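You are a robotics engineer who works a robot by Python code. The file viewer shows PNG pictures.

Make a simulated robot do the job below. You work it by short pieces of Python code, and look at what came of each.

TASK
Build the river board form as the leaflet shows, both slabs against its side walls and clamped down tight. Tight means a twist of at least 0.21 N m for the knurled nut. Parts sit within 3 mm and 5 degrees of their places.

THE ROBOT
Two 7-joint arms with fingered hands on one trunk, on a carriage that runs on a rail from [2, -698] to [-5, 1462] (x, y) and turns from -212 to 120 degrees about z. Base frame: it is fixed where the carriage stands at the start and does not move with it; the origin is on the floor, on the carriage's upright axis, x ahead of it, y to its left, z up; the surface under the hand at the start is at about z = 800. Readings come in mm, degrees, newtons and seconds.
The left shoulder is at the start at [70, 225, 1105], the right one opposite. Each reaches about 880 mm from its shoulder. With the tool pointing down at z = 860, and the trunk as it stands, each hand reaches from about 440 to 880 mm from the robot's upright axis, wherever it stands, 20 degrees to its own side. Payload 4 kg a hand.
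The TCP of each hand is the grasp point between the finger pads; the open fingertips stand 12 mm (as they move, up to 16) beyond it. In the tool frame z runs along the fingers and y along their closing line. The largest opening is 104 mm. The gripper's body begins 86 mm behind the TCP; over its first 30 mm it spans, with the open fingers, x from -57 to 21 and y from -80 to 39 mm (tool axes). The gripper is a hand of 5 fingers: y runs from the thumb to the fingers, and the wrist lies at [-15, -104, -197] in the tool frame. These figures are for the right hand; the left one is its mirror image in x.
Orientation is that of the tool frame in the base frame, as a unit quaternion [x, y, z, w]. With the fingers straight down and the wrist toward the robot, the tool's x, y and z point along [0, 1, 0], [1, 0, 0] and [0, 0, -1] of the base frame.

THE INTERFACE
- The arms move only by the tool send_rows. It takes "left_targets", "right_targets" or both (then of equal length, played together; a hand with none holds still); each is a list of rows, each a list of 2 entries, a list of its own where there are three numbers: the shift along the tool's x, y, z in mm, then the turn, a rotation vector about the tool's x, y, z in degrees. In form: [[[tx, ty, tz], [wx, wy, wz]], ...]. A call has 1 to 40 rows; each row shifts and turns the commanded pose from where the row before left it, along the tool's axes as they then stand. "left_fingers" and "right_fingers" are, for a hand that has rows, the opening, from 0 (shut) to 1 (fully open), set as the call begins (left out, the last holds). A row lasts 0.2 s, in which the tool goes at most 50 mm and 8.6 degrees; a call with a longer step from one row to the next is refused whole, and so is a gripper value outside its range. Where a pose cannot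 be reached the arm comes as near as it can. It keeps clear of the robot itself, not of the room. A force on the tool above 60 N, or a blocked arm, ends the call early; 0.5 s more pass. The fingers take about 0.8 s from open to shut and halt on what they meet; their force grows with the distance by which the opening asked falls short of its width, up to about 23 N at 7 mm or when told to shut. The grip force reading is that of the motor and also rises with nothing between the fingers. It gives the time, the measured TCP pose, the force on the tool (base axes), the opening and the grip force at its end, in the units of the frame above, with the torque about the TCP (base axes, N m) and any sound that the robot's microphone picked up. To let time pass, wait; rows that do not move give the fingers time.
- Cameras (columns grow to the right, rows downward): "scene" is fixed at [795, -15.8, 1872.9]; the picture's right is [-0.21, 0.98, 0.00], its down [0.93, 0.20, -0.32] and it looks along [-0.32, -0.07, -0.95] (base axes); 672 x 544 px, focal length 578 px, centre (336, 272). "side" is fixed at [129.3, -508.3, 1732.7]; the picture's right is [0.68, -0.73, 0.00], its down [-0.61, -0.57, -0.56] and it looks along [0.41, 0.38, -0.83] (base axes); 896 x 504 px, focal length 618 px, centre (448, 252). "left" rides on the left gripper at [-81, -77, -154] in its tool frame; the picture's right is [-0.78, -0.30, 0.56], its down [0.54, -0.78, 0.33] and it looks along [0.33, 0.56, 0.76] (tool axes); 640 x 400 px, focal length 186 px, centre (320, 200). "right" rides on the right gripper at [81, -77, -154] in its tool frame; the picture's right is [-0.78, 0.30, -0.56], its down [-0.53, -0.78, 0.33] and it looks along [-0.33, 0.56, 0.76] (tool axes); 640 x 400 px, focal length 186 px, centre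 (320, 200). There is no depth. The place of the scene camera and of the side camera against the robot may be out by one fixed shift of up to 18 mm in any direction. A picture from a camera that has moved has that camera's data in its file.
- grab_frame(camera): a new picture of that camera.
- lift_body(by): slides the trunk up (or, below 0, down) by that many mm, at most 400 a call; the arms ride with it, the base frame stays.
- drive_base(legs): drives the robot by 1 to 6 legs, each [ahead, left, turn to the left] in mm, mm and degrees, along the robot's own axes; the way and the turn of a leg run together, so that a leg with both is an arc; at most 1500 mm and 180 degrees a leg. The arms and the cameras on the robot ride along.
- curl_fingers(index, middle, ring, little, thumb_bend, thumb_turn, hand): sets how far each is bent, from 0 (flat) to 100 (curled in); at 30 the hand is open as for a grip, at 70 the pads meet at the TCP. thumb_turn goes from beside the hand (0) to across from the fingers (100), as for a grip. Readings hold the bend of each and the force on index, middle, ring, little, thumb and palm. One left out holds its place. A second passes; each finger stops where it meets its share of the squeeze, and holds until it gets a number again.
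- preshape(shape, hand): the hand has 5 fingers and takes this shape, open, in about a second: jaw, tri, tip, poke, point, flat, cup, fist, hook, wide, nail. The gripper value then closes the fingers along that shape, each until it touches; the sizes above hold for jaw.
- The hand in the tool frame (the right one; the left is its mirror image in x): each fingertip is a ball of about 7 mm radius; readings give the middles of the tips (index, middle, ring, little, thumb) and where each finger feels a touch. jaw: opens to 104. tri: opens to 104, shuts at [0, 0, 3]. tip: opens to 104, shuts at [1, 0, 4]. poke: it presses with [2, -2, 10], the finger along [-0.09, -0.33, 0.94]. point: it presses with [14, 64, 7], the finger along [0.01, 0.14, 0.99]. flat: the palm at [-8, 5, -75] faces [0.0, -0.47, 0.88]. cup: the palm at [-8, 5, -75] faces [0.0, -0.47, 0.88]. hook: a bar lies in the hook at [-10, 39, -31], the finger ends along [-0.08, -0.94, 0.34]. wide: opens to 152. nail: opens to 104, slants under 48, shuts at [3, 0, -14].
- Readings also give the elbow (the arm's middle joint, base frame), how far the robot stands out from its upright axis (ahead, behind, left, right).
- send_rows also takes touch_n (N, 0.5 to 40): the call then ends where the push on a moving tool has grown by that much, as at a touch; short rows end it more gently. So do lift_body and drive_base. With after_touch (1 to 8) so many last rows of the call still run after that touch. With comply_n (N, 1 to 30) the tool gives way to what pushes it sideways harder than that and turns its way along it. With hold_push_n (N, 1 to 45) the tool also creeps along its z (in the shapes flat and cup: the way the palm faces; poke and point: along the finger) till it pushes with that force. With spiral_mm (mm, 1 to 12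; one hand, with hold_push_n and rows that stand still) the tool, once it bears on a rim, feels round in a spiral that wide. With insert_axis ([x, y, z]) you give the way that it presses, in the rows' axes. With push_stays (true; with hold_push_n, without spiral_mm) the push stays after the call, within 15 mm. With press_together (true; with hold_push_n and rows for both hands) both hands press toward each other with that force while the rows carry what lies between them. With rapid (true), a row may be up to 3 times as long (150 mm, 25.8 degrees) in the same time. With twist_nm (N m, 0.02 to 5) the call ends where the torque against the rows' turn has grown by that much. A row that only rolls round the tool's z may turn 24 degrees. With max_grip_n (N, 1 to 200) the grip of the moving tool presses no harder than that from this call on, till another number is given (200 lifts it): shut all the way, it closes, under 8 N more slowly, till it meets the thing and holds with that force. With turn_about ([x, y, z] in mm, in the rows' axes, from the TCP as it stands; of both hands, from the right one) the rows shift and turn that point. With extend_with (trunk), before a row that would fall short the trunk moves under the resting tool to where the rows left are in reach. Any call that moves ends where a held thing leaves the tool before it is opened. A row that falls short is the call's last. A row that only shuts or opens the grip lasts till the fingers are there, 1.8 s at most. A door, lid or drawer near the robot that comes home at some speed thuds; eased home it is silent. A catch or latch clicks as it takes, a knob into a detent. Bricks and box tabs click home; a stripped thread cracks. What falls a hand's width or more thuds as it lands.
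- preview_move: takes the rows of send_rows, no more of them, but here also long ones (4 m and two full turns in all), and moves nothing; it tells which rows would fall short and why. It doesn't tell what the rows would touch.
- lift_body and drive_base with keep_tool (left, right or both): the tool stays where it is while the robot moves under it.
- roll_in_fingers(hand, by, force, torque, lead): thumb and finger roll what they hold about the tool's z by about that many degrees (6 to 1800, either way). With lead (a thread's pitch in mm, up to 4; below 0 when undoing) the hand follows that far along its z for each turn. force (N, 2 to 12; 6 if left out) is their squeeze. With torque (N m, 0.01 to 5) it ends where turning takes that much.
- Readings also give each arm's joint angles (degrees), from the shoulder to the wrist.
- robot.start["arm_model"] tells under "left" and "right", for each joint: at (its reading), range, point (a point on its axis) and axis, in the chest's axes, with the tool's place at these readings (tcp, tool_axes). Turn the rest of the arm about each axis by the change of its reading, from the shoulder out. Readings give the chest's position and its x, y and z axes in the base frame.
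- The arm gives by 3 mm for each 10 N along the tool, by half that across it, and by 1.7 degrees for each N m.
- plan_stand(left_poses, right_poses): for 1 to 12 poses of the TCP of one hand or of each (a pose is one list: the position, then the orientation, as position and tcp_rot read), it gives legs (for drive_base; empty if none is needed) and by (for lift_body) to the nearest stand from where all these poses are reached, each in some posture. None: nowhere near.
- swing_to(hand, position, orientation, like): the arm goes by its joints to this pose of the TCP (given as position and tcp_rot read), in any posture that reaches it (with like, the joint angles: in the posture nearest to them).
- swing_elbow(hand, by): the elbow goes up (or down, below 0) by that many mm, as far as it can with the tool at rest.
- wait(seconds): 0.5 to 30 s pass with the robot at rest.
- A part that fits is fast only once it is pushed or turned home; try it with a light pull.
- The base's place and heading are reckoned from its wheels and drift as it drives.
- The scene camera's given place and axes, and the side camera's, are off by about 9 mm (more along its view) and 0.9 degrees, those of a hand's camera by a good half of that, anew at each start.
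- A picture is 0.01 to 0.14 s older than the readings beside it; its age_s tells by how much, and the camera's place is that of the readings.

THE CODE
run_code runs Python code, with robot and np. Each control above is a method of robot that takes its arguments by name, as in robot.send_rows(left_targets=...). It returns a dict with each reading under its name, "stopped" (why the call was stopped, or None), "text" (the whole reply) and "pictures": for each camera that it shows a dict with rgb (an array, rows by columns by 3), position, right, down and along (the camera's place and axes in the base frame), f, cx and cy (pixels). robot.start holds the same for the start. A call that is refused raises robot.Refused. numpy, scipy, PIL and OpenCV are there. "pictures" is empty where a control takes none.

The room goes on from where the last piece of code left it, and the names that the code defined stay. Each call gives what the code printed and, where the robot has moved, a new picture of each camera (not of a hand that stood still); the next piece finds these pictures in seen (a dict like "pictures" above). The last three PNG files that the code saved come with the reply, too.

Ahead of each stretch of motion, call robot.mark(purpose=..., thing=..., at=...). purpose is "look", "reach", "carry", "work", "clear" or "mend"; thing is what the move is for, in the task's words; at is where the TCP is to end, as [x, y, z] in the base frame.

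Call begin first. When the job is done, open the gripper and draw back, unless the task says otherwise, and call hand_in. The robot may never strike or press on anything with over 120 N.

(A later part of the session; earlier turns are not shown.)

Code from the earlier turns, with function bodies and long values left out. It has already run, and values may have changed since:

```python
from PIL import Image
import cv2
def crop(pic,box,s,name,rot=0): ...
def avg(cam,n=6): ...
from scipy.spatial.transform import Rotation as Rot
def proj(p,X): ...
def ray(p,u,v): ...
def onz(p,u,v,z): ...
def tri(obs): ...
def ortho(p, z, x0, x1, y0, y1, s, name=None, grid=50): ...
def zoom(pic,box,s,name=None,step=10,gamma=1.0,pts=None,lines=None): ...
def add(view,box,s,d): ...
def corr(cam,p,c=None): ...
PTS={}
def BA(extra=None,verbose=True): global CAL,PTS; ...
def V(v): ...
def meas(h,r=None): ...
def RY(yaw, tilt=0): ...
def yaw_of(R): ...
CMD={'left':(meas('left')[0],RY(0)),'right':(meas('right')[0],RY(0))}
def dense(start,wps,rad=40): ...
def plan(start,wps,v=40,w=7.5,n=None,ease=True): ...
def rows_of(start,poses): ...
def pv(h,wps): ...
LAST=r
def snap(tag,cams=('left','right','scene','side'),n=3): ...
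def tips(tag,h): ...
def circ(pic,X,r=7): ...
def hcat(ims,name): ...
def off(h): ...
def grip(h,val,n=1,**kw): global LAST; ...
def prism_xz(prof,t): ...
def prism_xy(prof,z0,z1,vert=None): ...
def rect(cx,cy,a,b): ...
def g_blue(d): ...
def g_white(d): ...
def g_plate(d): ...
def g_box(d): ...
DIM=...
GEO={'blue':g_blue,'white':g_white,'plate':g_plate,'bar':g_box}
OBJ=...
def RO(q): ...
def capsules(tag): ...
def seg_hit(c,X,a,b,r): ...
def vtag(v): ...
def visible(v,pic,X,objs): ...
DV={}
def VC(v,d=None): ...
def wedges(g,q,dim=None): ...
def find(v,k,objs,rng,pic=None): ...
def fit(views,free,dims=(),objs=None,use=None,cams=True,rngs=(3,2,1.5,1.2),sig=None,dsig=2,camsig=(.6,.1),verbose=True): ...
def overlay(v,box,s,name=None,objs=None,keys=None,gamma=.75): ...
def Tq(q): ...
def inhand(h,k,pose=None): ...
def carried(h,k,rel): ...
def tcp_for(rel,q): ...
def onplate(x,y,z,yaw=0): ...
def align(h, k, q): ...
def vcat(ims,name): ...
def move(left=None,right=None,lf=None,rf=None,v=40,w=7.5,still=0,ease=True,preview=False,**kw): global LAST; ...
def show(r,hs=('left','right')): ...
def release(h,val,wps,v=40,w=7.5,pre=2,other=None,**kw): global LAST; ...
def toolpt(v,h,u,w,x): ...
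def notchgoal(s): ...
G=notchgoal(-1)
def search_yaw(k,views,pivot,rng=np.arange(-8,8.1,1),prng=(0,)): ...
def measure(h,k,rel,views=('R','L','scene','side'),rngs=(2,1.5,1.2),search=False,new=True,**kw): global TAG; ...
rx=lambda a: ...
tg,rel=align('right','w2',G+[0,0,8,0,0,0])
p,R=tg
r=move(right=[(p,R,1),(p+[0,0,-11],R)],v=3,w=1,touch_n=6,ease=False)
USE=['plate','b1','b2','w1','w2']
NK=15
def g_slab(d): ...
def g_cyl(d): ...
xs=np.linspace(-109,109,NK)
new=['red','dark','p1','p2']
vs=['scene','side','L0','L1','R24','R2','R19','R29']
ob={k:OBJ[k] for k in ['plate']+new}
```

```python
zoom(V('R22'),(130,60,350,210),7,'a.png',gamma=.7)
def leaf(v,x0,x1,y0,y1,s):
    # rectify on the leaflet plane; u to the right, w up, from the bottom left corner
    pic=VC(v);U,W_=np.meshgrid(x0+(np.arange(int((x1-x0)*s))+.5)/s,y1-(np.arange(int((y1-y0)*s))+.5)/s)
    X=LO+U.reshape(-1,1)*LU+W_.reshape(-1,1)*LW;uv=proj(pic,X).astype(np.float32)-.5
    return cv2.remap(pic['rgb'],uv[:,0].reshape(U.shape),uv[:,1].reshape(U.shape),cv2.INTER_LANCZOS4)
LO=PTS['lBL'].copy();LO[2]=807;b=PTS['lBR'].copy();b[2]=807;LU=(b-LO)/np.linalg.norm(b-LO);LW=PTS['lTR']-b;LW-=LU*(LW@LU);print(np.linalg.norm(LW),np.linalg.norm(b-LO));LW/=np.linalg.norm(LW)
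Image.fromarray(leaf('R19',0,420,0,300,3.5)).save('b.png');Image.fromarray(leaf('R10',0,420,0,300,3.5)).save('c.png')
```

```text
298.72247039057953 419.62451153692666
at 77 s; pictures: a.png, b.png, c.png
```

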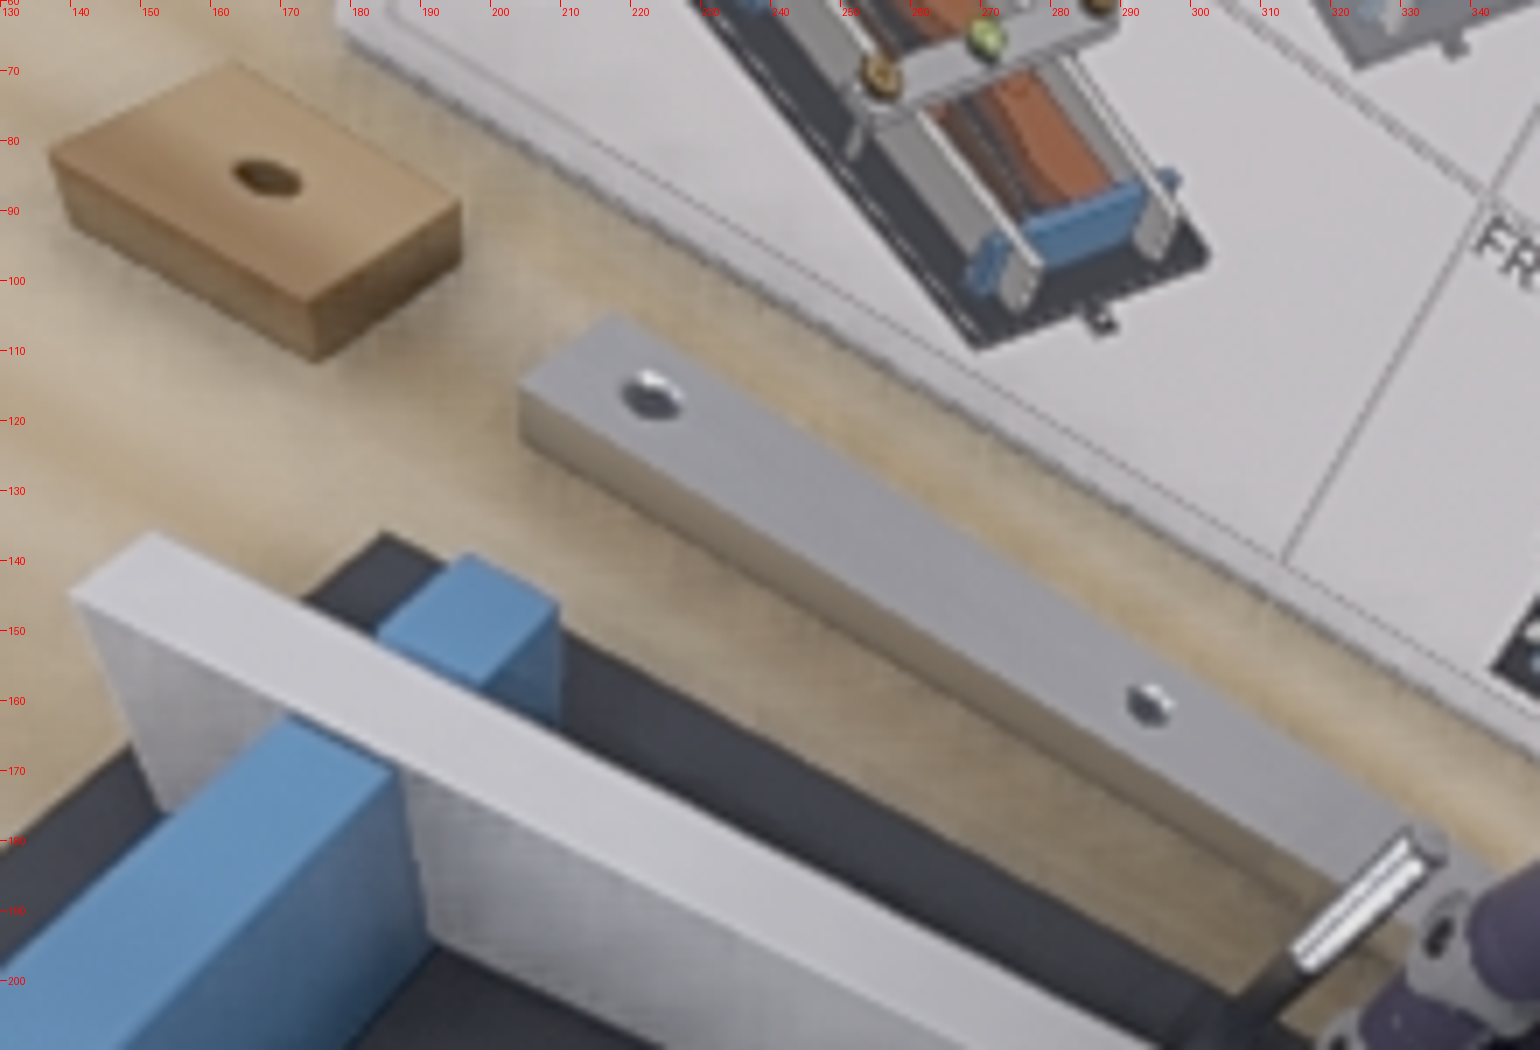

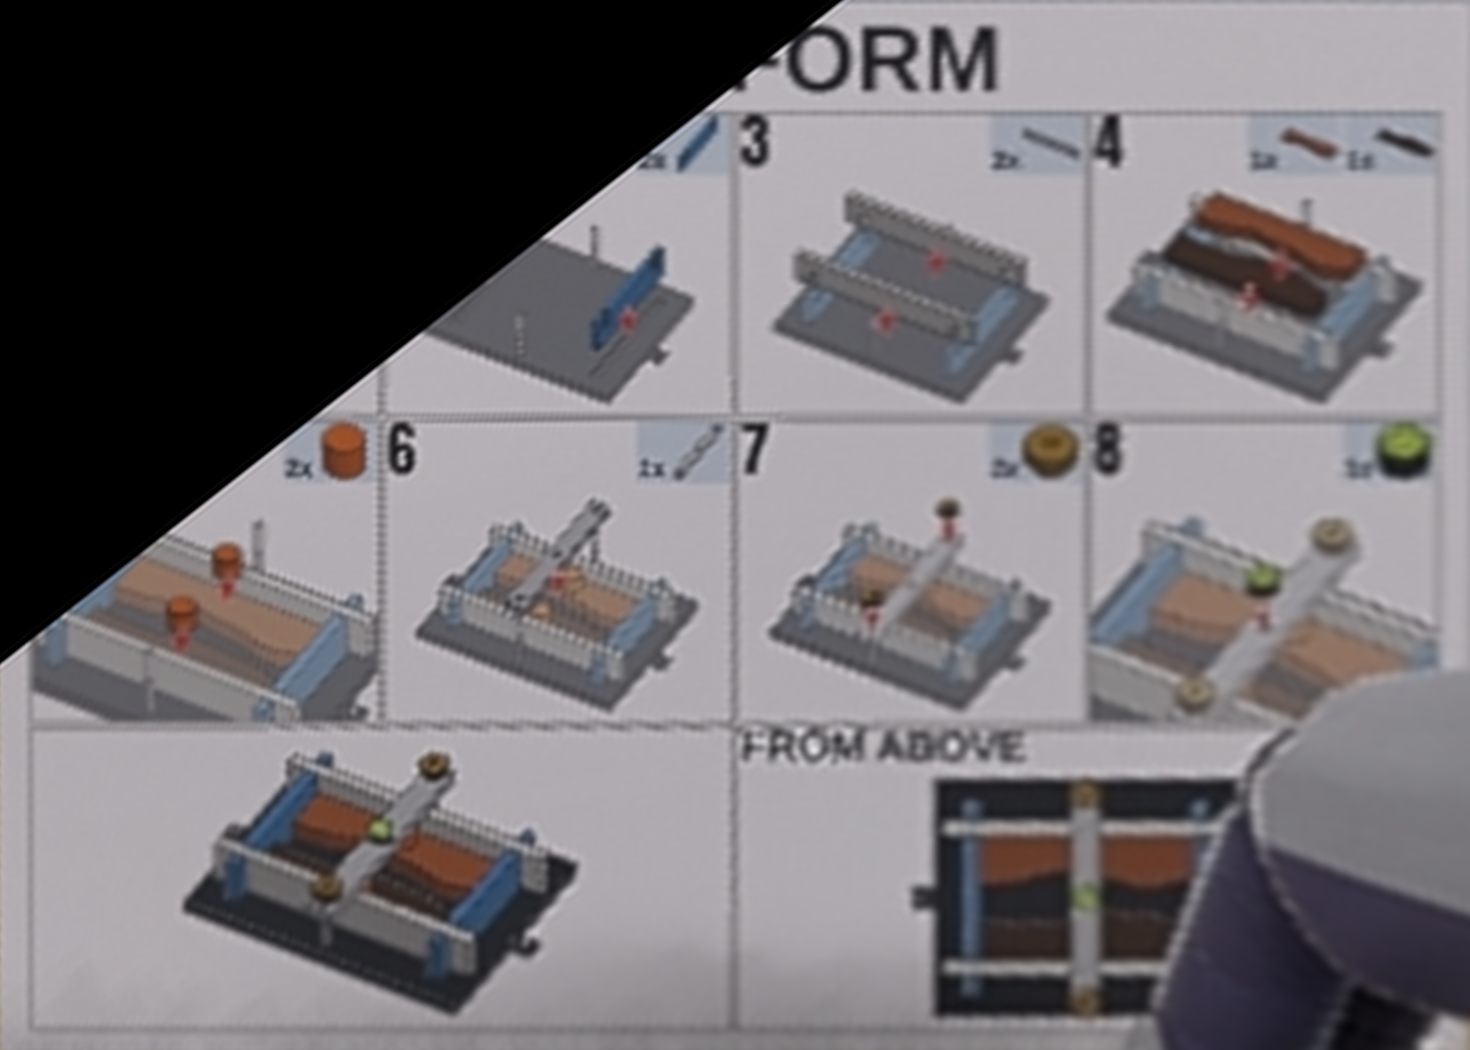

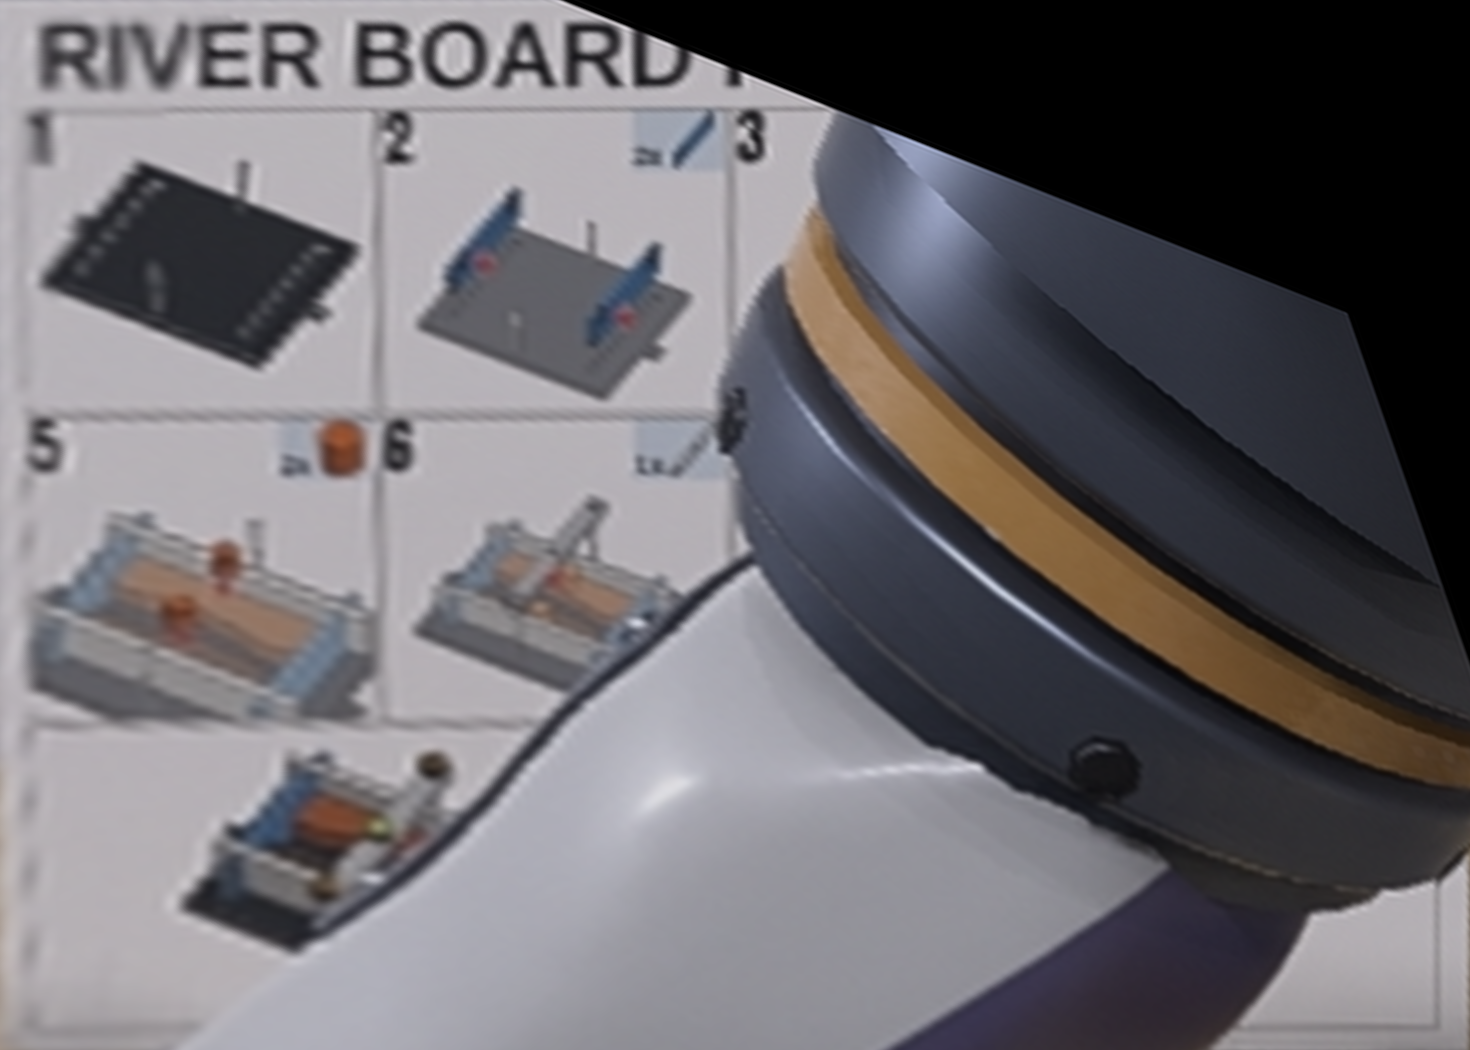

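```python
def curl(h,**kw):
    global LAST
    r=robot.curl_fingers(hand=h,**kw);LAST=r;show(r,[h]);print(r[h+'_bend'],r[h+'_fingertips']);return r
def shape(h,s):
    global LAST
    r=robot.preshape(shape=s,hand=h);LAST=r;print(r[h+'_bend'],r[h+'_fingertips'],r[h+'_width']);return r
def loc(k,x,y,z=0): q=OBJ[k][1];return q[:3]+RO(q).apply([x,y,z])
gp=loc('red',14,40.5,-4.5);print(gp)
robot.mark(purpose='reach',thing='red slab',at=gp.round().tolist())
shape('left','tri');curl('left',index=36,middle=36,thumb_bend=68)
p,R=CMD['right']
r=release('right',0.26,[(p+[0,-5,65],R,30),([445,-50,930],RY(35))],v=30,w=6,other=([(gp+[0,0,70],RY(-88.8),20),(gp+[0,0,22],RY(-88.8))],None))
print(r['left_fingertips'],r['left_bend'])
M=measure('left',['red','w2','b1','b2','w1'],None,use=USE+['red','dark'],sig={k:[3,3,3,.1,.1,2] for k in OBJ},rngs=(2,1.2))
overlay('L%d'%TAG,(230,100,480,330),5,'a.png',keys=['red','dark']);
```

```text
[474.45 262.57 815.51]
[31.0, 30.0, 94.0, 92.0, 30.0, 97.0] [[-7.6, 58.2, 2.6], [9.6, 59.1, 4.2], [25.1, -6.8, -53.4], [36.4, -8.9, -56.0], [-0.3, -60.3, 2.0]] 102.0
t 78.4 stopped: 
left [460.8 253.6 960.2] yaw -88.05 z [0.11 0.12] F [-0.6, -0.4, 0.1] T [0.03, 0.0, 0.01] w 47.8 ff [0.1, 0.1, 0.0, 0.1, 0.0, 0.0] | cmd-meas [ 1.2 -0.6 -0.2]
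[36.0, 36.0, 95.0, 95.0, 69.0, 98.0] [[-6.4, 51.2, 4.1], [10.9, 51.8, 4.0], [24.8, -7.0, -54.5], [35.2, -8.4, -60.5], [-6.1, -12.1, 4.3]]
t 81.2 stopped: 
right [444.  -48.6 929.8] yaw 35.23 z [ 0.25 -0.26] F [0.5, 0.7, 0.7] T [0.02, 0.01, 0.0] w 27.3 ff [0.0, 0.0, 0.0, 0.1, 0.0, 0.1] | cmd-meas [ 1.  -1.4  0.2]
left [476.  263.9 838.5] yaw -88.74 z [-0.    0.11] F [0.0, -0.2, 0.5] T [0.0, 0.03, -0.02] w 47.0 ff [0.0, 0.0, 0.0, 0.0, 0.0, 0.1] | cmd-meas [-1.55 -1.33 -0.99]
[[-6.4, 51.2, 4.1], [10.9, 51.8, 4.0], [24.8, -7.0, -54.5], [35.2, -8.4, -60.5], [-5.9, -11.0, 3.0]] [36.0, 36.0, 95.0, 95.0, 69.0, 98.0]
red [461.23 221.78 819.93   0.04  -0.05   1.21] +- [0.17 0.11 0.16 0.09 0.07 0.07]
w2 [413.98 -76.26 860.57  -0.03  -0.05 -89.84] +- [0.11 0.26 0.27 0.08 0.08 0.04]
b1 [485.04  40.51 860.5    0.    -0.03   0.15] +- [0.21 0.13 0.18 0.1  0.08 0.11]
b2 [ 485.36 -191.72  860.84   -0.02    0.01    0.03] +- [0.21 0.17 0.34 0.1  0.09 0.13]
w1 [556.19 -75.4  860.67   0.12  -0.07 -89.83] +- [0.13 0.29 0.23 0.09 0.07 0.06]
{'R32/plate': (192, 0.08), 'R32/b1': (123, 0.15), 'R32/b2': (84, 0.17), 'R32/w1': (68, 0.09), 'R32/w2': (280, 0.11), 'R32/red': (183, 0.08), 'R32/dark': (175, 0.13), 'L32/plate': (156, 0.09), 'L32/b1': (93, 0.22), 'L32/b2': (62, 0.17), 'L32/w1': (82, 0.18), 'L32/w2': (83, 0.09), 'L32/red': (163, 0.15), 'L32/dark': (144, 0.09), 'scene32/plate': (312, 0.22), 'scene32/b1': (82, 0.1), 'scene32/b2': (112, 0.13), 'scene32/w1': (191, 0.1), 'scene32/w2': (117, 0.1), 'scene32/red': (110, 0.12), 'scene32/dark': (140, 0.15), 'side32/plate': (207, 0.06), 'side32/b1': (11, 0.12), 'side32/b2': (32, 0.07), 'side32/w1': (118, 0.03), 'side32/red': (101, 0.05), 'side32/dark': (45, 0.05)}
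{'R32': array([-0.96,  0.13,  1.17, -0.  , -0.04,  0.09]), 'L32': array([-1.36, -0.55,  0.67, -0.03,  0.08,  0.03]), 'scene32': array([-0.15,  0.05, -0.1 ,  0.02,  0.03,  0.01]), 'side32': array([-0.18, -0.1 ,  0.37,  0.01, -0.01, -0.02])}
at 81 s; pictures: scene, right, left, side, a.png
```

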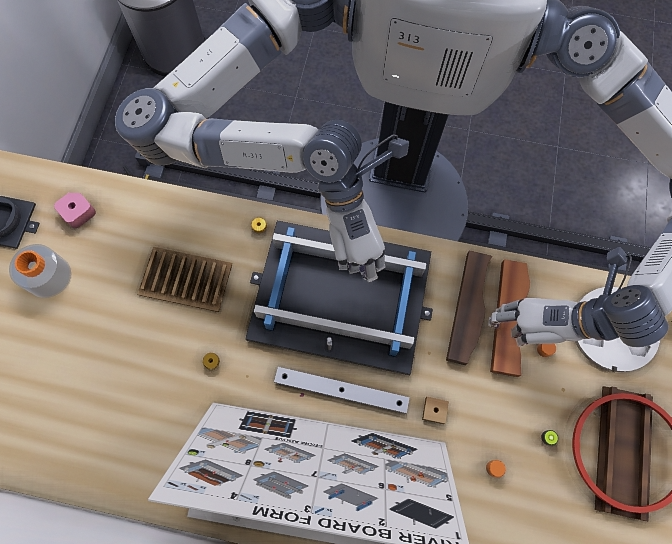

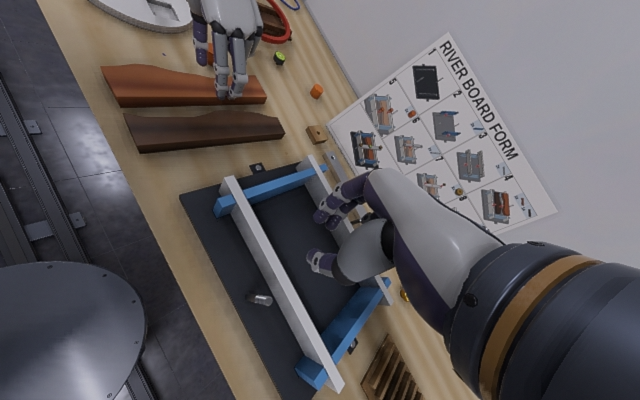

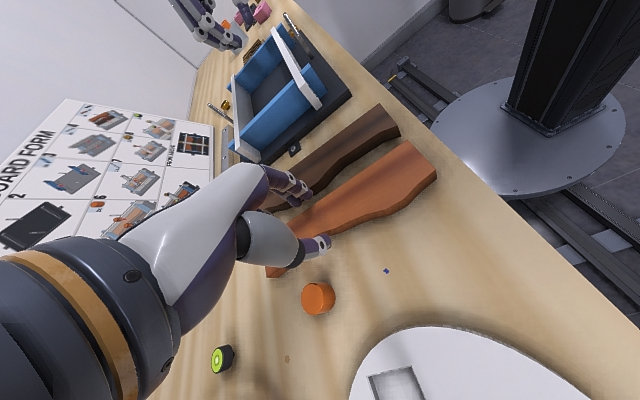

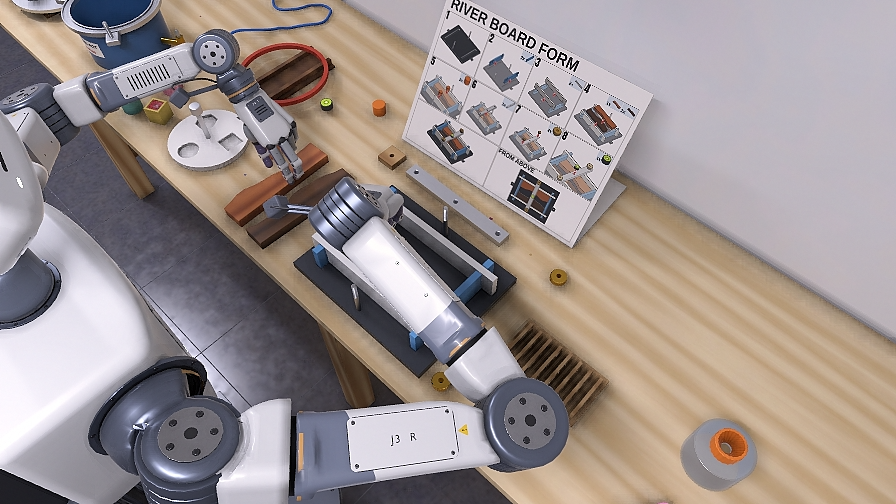

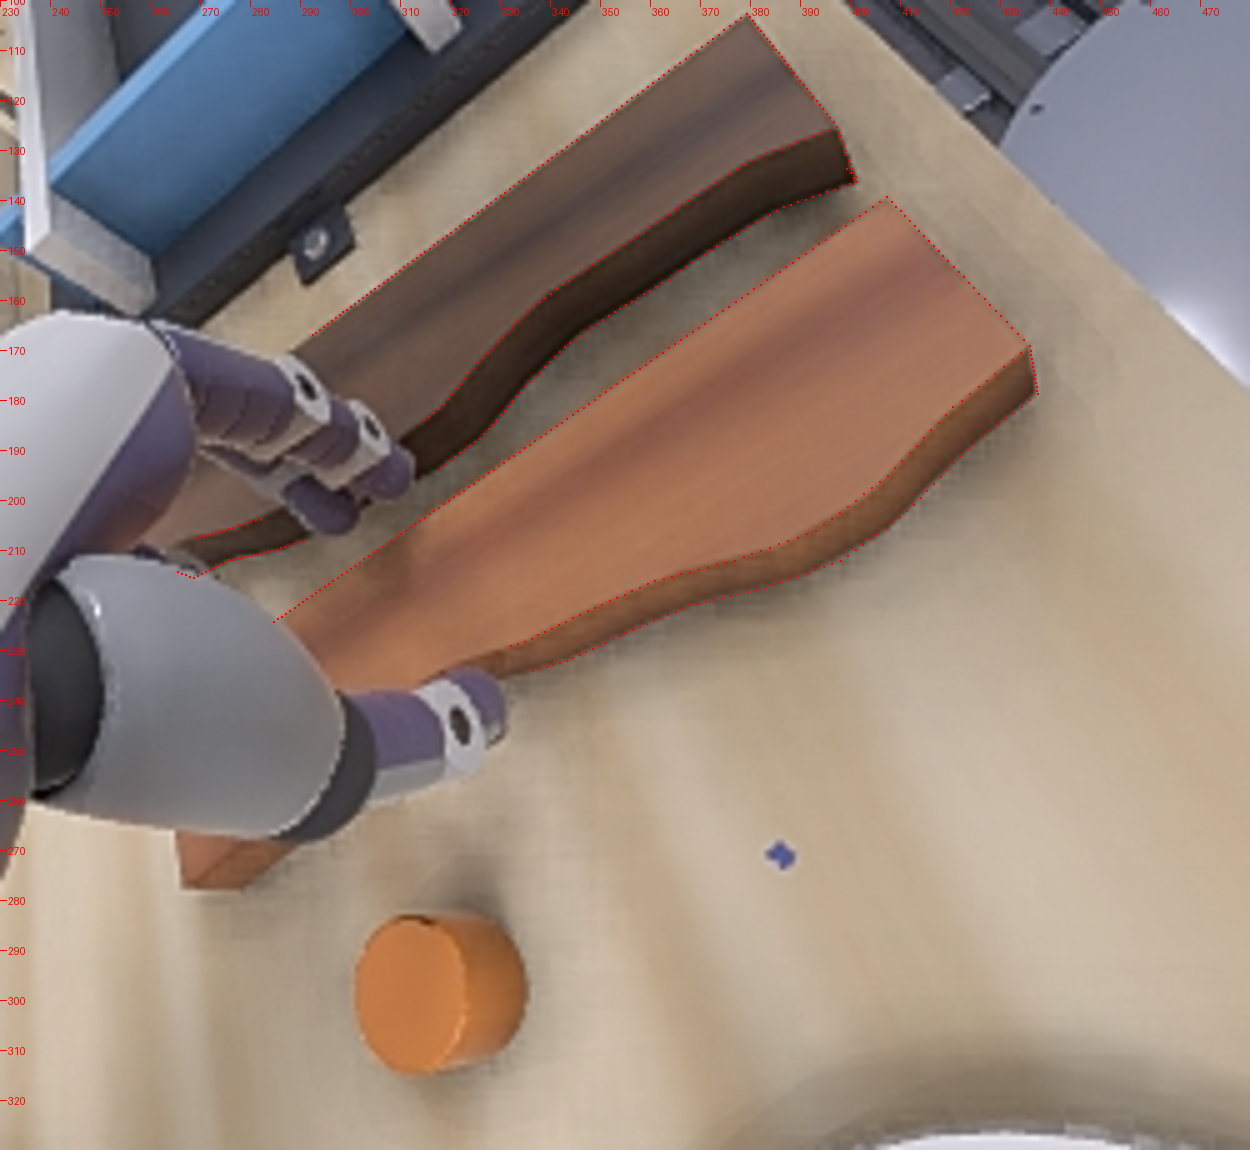

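```python
for k in USE[1:]+['red']: OBJ[k][1][3:5]=0
p,R=CMD['left']
r=move(left=[(p+[0,0,-23],R)],v=10,touch_n=3,max_grip_n=12)
assert not r['stopped']
r=curl('left',index=44,middle=43,thumb_bend=78,thumb_turn=100)
print([l for l in r['text'].split('\n') if l.startswith('left_touch')])
M=measure('left','red',None,use=USE+['red','dark'],rngs=(3,2,1.2))
overlay('L%d'%TAG,(230,100,480,330),5,'a.png',keys=['red','dark']);
```

```text
t 82.7 stopped: 
left [475.2 263.1 815.6] yaw -88.74 z [-0.    0.11] F [0.0, -0.7, 0.5] T [-0.01, 0.0, 0.03] w 47.0 ff [0.0, 0.0, 0.0, 0.0, 0.1, 0.0] | cmd-meas [-0.75 -0.53 -1.09]
t 83.8 stopped: 
left [475.2 263.2 816. ] yaw -88.74 z [0.11 0.12] F [-0.2, -0.4, 0.2] T [0.01, -0.02, 0.01] w 34.5 ff [2.8, 4.6, 0.0, 0.0, 6.6, 0.0] | cmd-meas [-0.75 -0.63 -1.49]
[39.0, 40.0, 95.0, 95.0, 77.0, 100.0] [[-6.7, 47.5, 4.1], [10.9, 45.6, 3.5], [24.8, -7.0, -54.5], [35.2, -8.4, -60.5], [0.8, -1.9, 2.1]]
['left_touch: [[-7.2, 41.8, 3.8], [11.1, 41.1, 4.8], -, -, [0.1, 3.1, 2.1]]']
red [461.75 223.24 819.95   0.21  -0.04   2.41] +- [0.14 0.11 0.17 0.23 0.1  0.07]
{'R33/plate': (192, 0.1), 'R33/b1': (127, 0.16), 'R33/b2': (84, 0.16), 'R33/w1': (68, 0.09), 'R33/w2': (280, 0.11), 'R33/red': (164, 0.16), 'R33/dark': (173, 0.13), 'L33/plate': (165, 0.08), 'L33/b1': (105, 0.21), 'L33/b2': (61, 0.23), 'L33/w1': (87, 0.16), 'L33/w2': (82, 0.12), 'L33/red': (164, 0.12), 'L33/dark': (137, 0.06), 'scene33/plate': (312, 0.22), 'scene33/b1': (82, 0.11), 'scene33/b2': (111, 0.13), 'scene33/w1': (191, 0.1), 'scene33/w2': (117, 0.09), 'scene33/red': (105, 0.14), 'scene33/dark': (139, 0.15), 'side33/plate': (212, 0.06), 'side33/b1': (11, 0.13), 'side33/b2': (32, 0.08), 'side33/w1': (116, 0.03), 'side33/red': (92, 0.06), 'side33/dark': (45, 0.04)}
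{'R33': array([-1.06,  0.14,  1.06,  0.01, -0.  ,  0.12]), 'L33': array([-0.12, -0.44,  0.06,  0.01,  0.1 ,  0.13]), 'scene33': array([-0.16,  0.05, -0.08,  0.02,  0.03,  0.01]), 'side33': array([-0.2 , -0.07,  0.38,  0.01, -0.01, -0.01])}
at 84 s; pictures: scene, left, side, a.png
```

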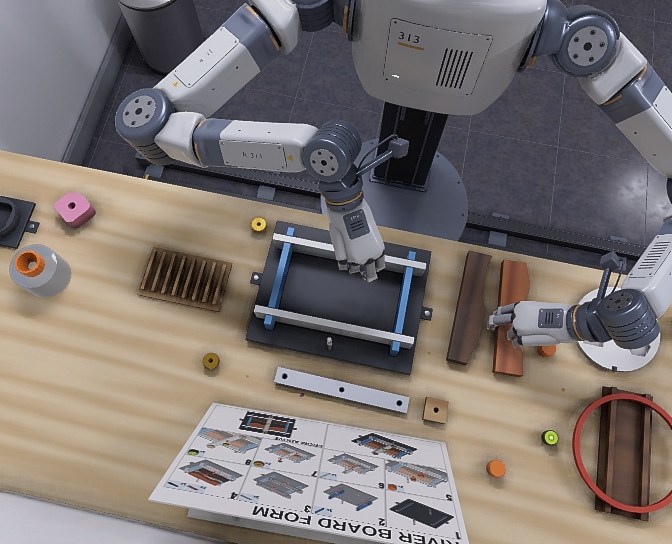

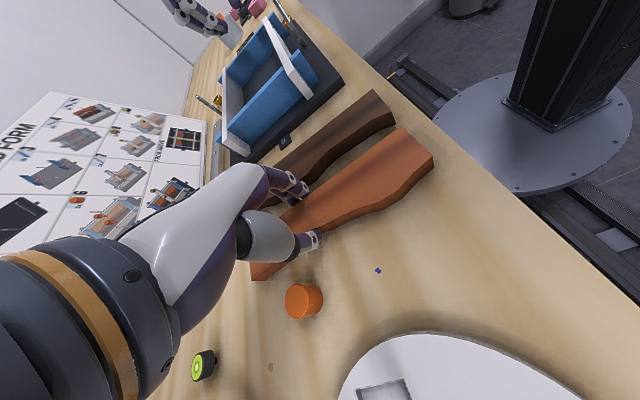

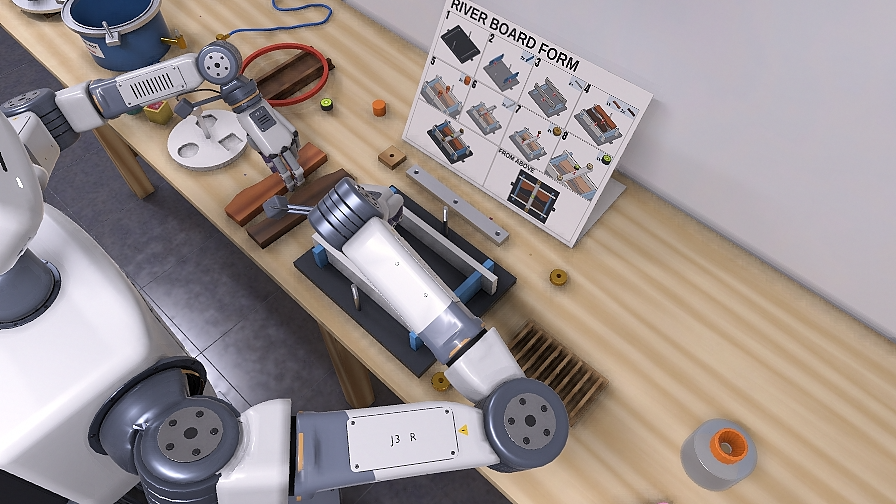

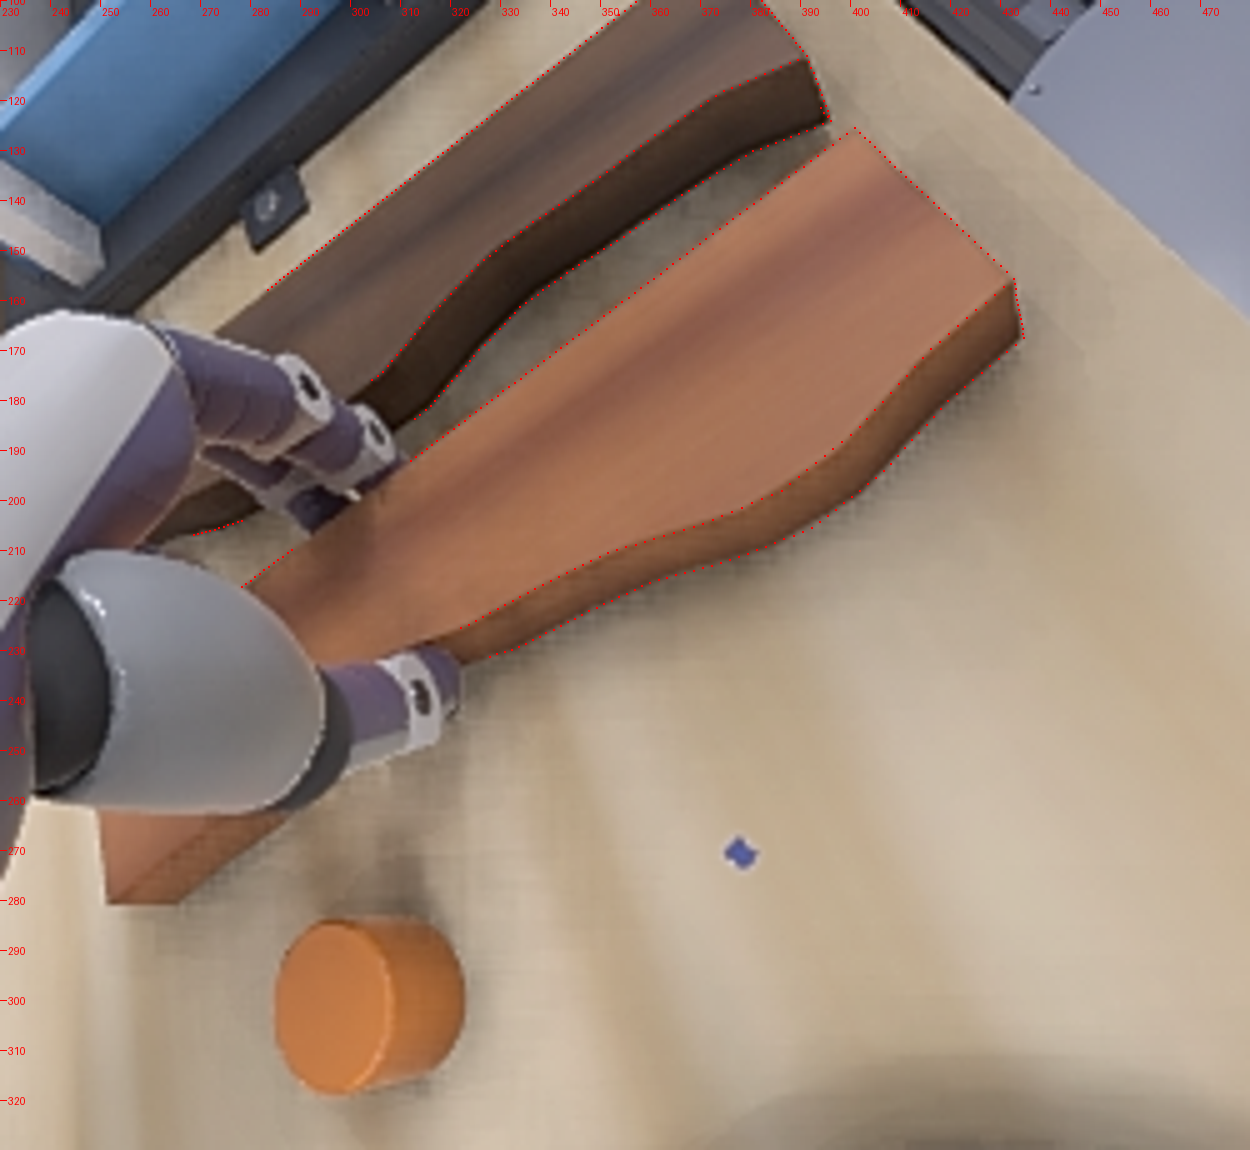

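```python
r=curl('left',thumb_bend=83)
relred=inhand('left','red')
gd=loc('dark',8,25.7,-4.5);print(gd)
robot.mark(purpose='reach',thing='dark slab (red slab lifted out of its way)',at=gd.round().tolist())
p,R=CMD['left']
r=move(left=[(p+[0,0,45],R,25),(p+[5,70,115],RY(-75))],right=[(gd+[0,-20,105],RY(80),30),(gd+[0,0,70],RY(87.3),15),(gd+[0,0,22],RY(87.3))],rf=0.59,v=35,w=6)
print(r['right_fingertips'],r['left_fingertips'])
carried('left','red',relred)
M=measure('left',['red','dark'],None,use=USE+['red','dark'],rngs=(5,3,2,1.2))
print(inhand('left','red')[0],relred[0],np.degrees((inhand('left','red')[1]*relred[1].inv()).as_rotvec()))
overlay('R%d'%TAG,(170,100,450,330),5,'a.png',keys=['red','dark']);
```

```text
t 84.7 stopped: 
left [475.1 263.2 815.7] yaw -88.74 z [-0.    0.11] F [0.2, 0.2, 0.6] T [0.02, 0.0, -0.01] w 35.1 ff [2.4, 4.3, 0.0, 0.0, 6.7, 0.0] | cmd-meas [-0.65 -0.63 -1.19]
[39.0, 42.0, 95.0, 95.0, 77.0, 100.0] [[-5.9, 46.0, 4.9], [12.8, 42.8, 4.1], [24.8, -7.0, -54.5], [35.2, -8.4, -60.5], [-4.9, -3.1, 2.2]]
[466.36 170.84 815.58]
t 87.7 stopped: 
left [481.3 334.6 930.1] yaw -75.18 z [-0.13  0.1 ] F [-0.7, -0.7, -2.0] T [0.0, -0.03, -0.01] w 34.9 ff [2.4, 4.4, 0.1, 0.1, 6.7, 0.0] | cmd-meas [-1.85 -2.03 -0.59]
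right [464.4 172.2 837.9] yaw 87.36 z [ 0.22 -0.23] F [-0.4, -0.4, 0.8] T [-0.03, 0.0, -0.01] w 60.4 ff [0.0, 0.0, 0.0, 0.1, 0.0, 0.0] | cmd-meas [ 1.96 -1.36 -0.32]
[[8.3, 37.6, 4.4], [-7.6, 37.5, 4.4], [-25.4, -7.1, -54.8], [-36.0, -8.2, -61.7], [0.7, -39.4, 3.0]] [[-5.9, 46.0, 4.9], [12.2, 43.2, 4.1], [24.8, -7.0, -54.5], [35.2, -8.4, -60.5], [-3.2, -3.6, 1.4]]
red [477.71 293.97 935.32  -7.65   1.66  15.99] +- [0.25 0.28 0.28 0.32 0.14 0.14]
dark [457.04 145.57 820.2   -0.25  -0.03  -2.66] +- [0.15 0.16 0.31 0.42 0.18 0.1 ]
{'R34/plate': (190, 0.16), 'R34/b1': (7, 0.12), 'R34/w1': (38, 0.19), 'R34/w2': (48, 0.1), 'R34/red': (73, 0.5), 'R34/dark': (158, 0.09), 'L34/plate': (90, 0.13), 'L34/b1': (29, 0.16), 'L34/b2': (18, 0.14), 'L34/w2': (76, 0.1), 'L34/red': (98, 0.15), 'L34/dark': (65, 0.1), 'scene34/plate': (240, 0.28), 'scene34/b1': (51, 0.11), 'scene34/b2': (100, 0.09), 'scene34/w1': (192, 0.11), 'scene34/w2': (25, 0.1), 'scene34/red': (46, 0.49), 'scene34/dark': (65, 0.14), 'side34/plate': (186, 0.07), 'side34/b1': (31, 0.15), 'side34/b2': (33, 0.08), 'side34/w1': (102, 0.04), 'side34/w2': (71, 0.04), 'side34/red': (62, 0.51), 'side34/dark': (89, 0.05)}
{'R34': array([1.33, 0.15, 2.24, 0.06, 0.02, 0.03]), 'L34': array([-0.65,  0.08,  0.4 , -0.04, -0.1 ,  0.04]), 'scene34': array([-0.07,  0.09,  0.04,  0.02,  0.02, -0.01]), 'side34': array([-0.07, -0.  ,  0.12,  0.02, -0.02,  0.01])}
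[-13.87  38.34  -5.28] [-14.22  39.65  -4.33] [-7.91 -1.44 -0.12]
at 88 s; pictures: scene, right, left, side, a.png
```

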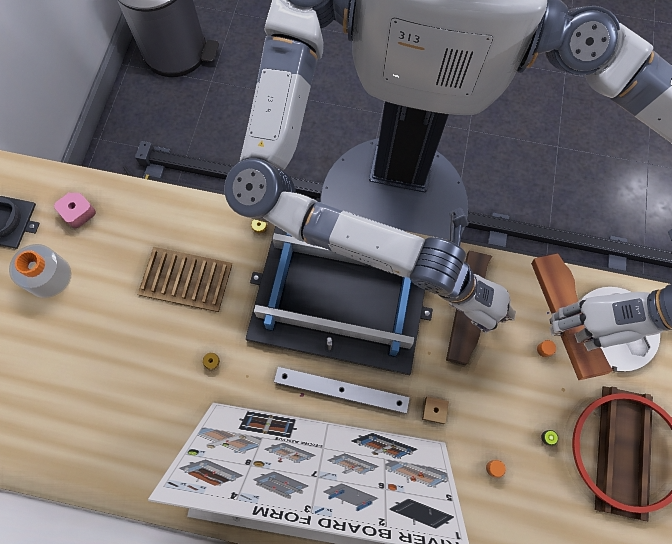

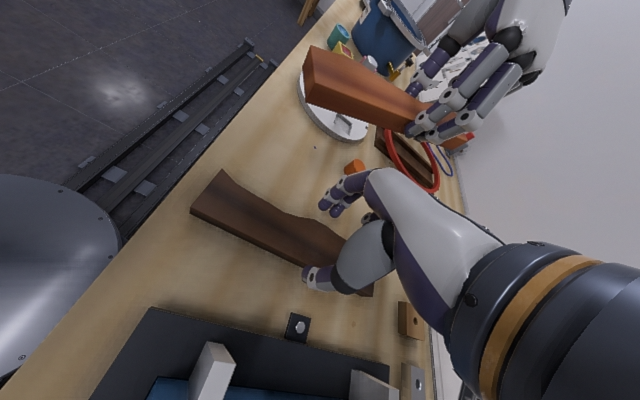

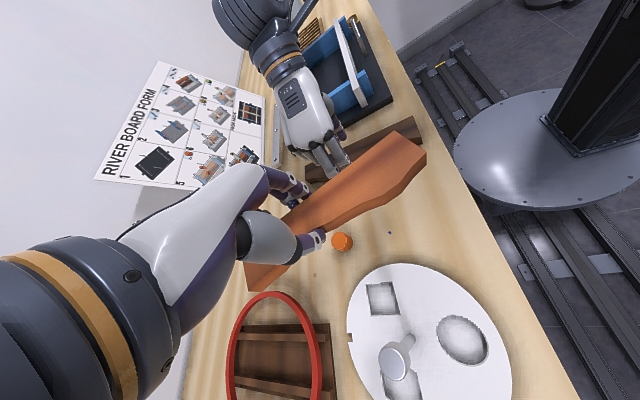

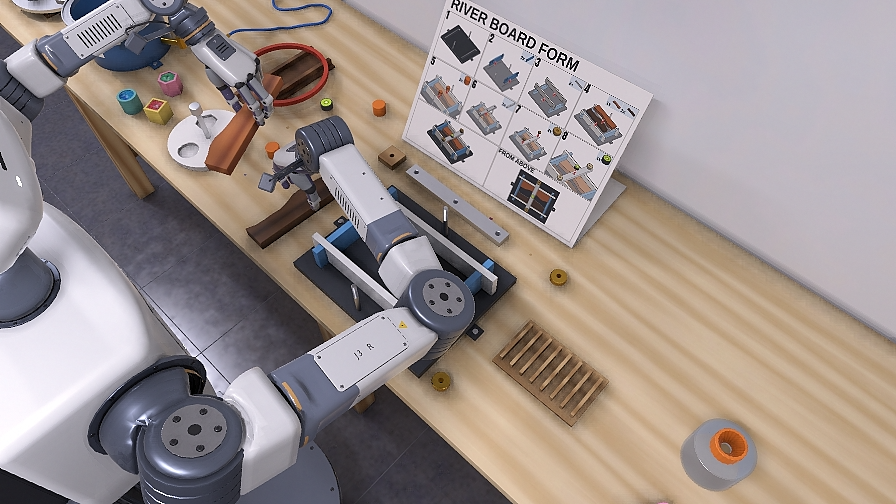

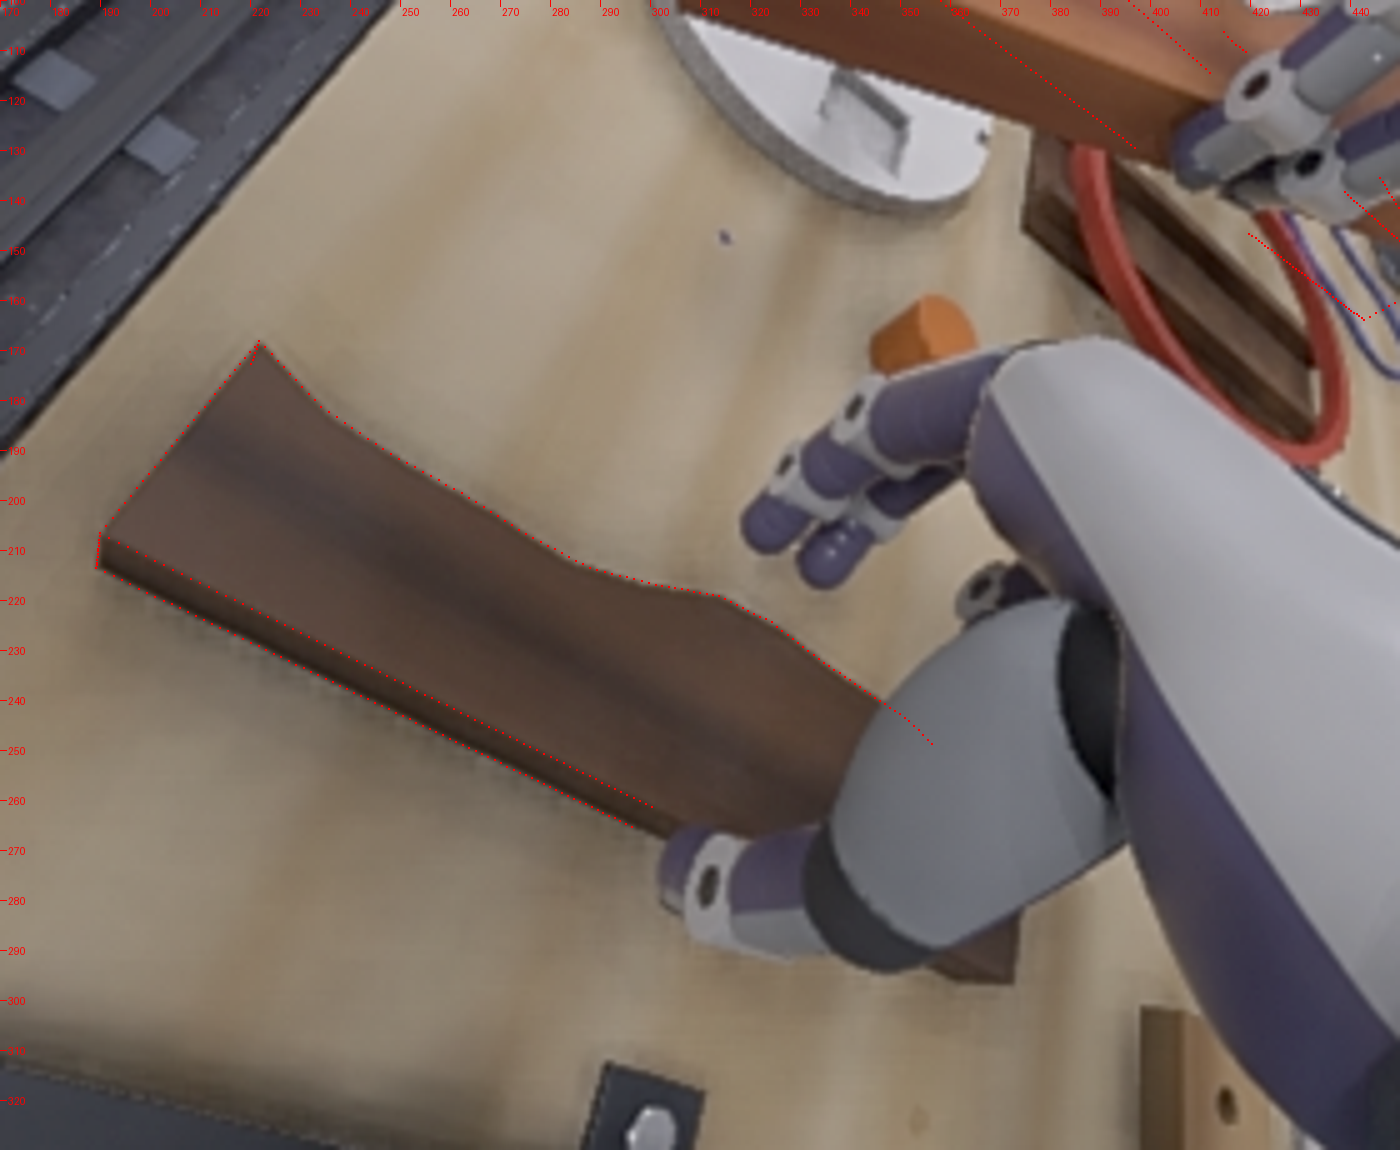

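```python
carried('left','red',relred)
search_yaw('red',['L34','scene34','side34','R34'],meas('left')[0]+RY(-75).apply([0,20,0]),rng=np.arange(-2,20.1,2),prng=(-16,-13,-10,-7,-4,-1,2))
for c in('L34','R34'):DV.pop(c,None)
M=fit(['L34','scene34','side34','R34'],['red'],use=USE+['red','dark'],rngs=(5,4,3,2,1.2))
print(inhand('left','red')[0],relred[0],np.degrees((inhand('left','red')[1]*relred[1].inv()).as_rotvec()))
overlay('L34',(220,100,450,310),5,'a.png',keys=['red']);overlay('R34',(280,10,500,170),6,'b.png',keys=['red']);
print([l for l in LAST['text'].split('\n') if l.startswith('left_touch')])
```

```text
search (np.float64(8.0), -7)
red [478.92 290.98 932.25   0.64  -7.76  23.85] +- [0.15 0.17 0.19 0.18 0.09 0.08]
{'L34/plate': (90, 0.11), 'L34/b1': (29, 0.15), 'L34/b2': (18, 0.12), 'L34/w2': (75, 0.1), 'L34/red': (154, 0.14), 'L34/dark': (68, 0.07), 'scene34/plate': (240, 0.28), 'scene34/b1': (55, 0.12), 'scene34/b2': (100, 0.1), 'scene34/w1': (192, 0.11), 'scene34/w2': (25, 0.1), 'scene34/red': (130, 0.09), 'scene34/dark': (64, 0.14), 'side34/plate': (186, 0.08), 'side34/b1': (31, 0.13), 'side34/b2': (33, 0.1), 'side34/w1': (102, 0.05), 'side34/w2': (71, 0.07), 'side34/red': (115, 0.1), 'side34/dark': (89, 0.05), 'R34/plate': (189, 0.16), 'R34/b1': (7, 0.09), 'R34/w1': (38, 0.21), 'R34/w2': (48, 0.12), 'R34/red': (177, 0.11), 'R34/dark': (159, 0.07)}
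{'L34': array([-1.55,  0.3 ,  0.35, -0.01, -0.03,  0.11]), 'scene34': array([-0.13,  0.09, -0.22,  0.02,  0.03, -0.01]), 'side34': array([ 0.02,  0.14,  0.02,  0.03, -0.02, -0.02]), 'R34': array([1.23, 0.09, 2.31, 0.04, 0.02, 0.  ])}
[-13.46  41.55  -2.22] [-14.22  39.65  -4.33] [ 1.09  7.74 -7.92]
['left_touch: [[-7.1, 41.6, 3.6], [11.1, 38.6, 4.6], -, -, [-3.1, 1.7, 2.1]]']
at 88 s; pictures: a.png, b.png
```

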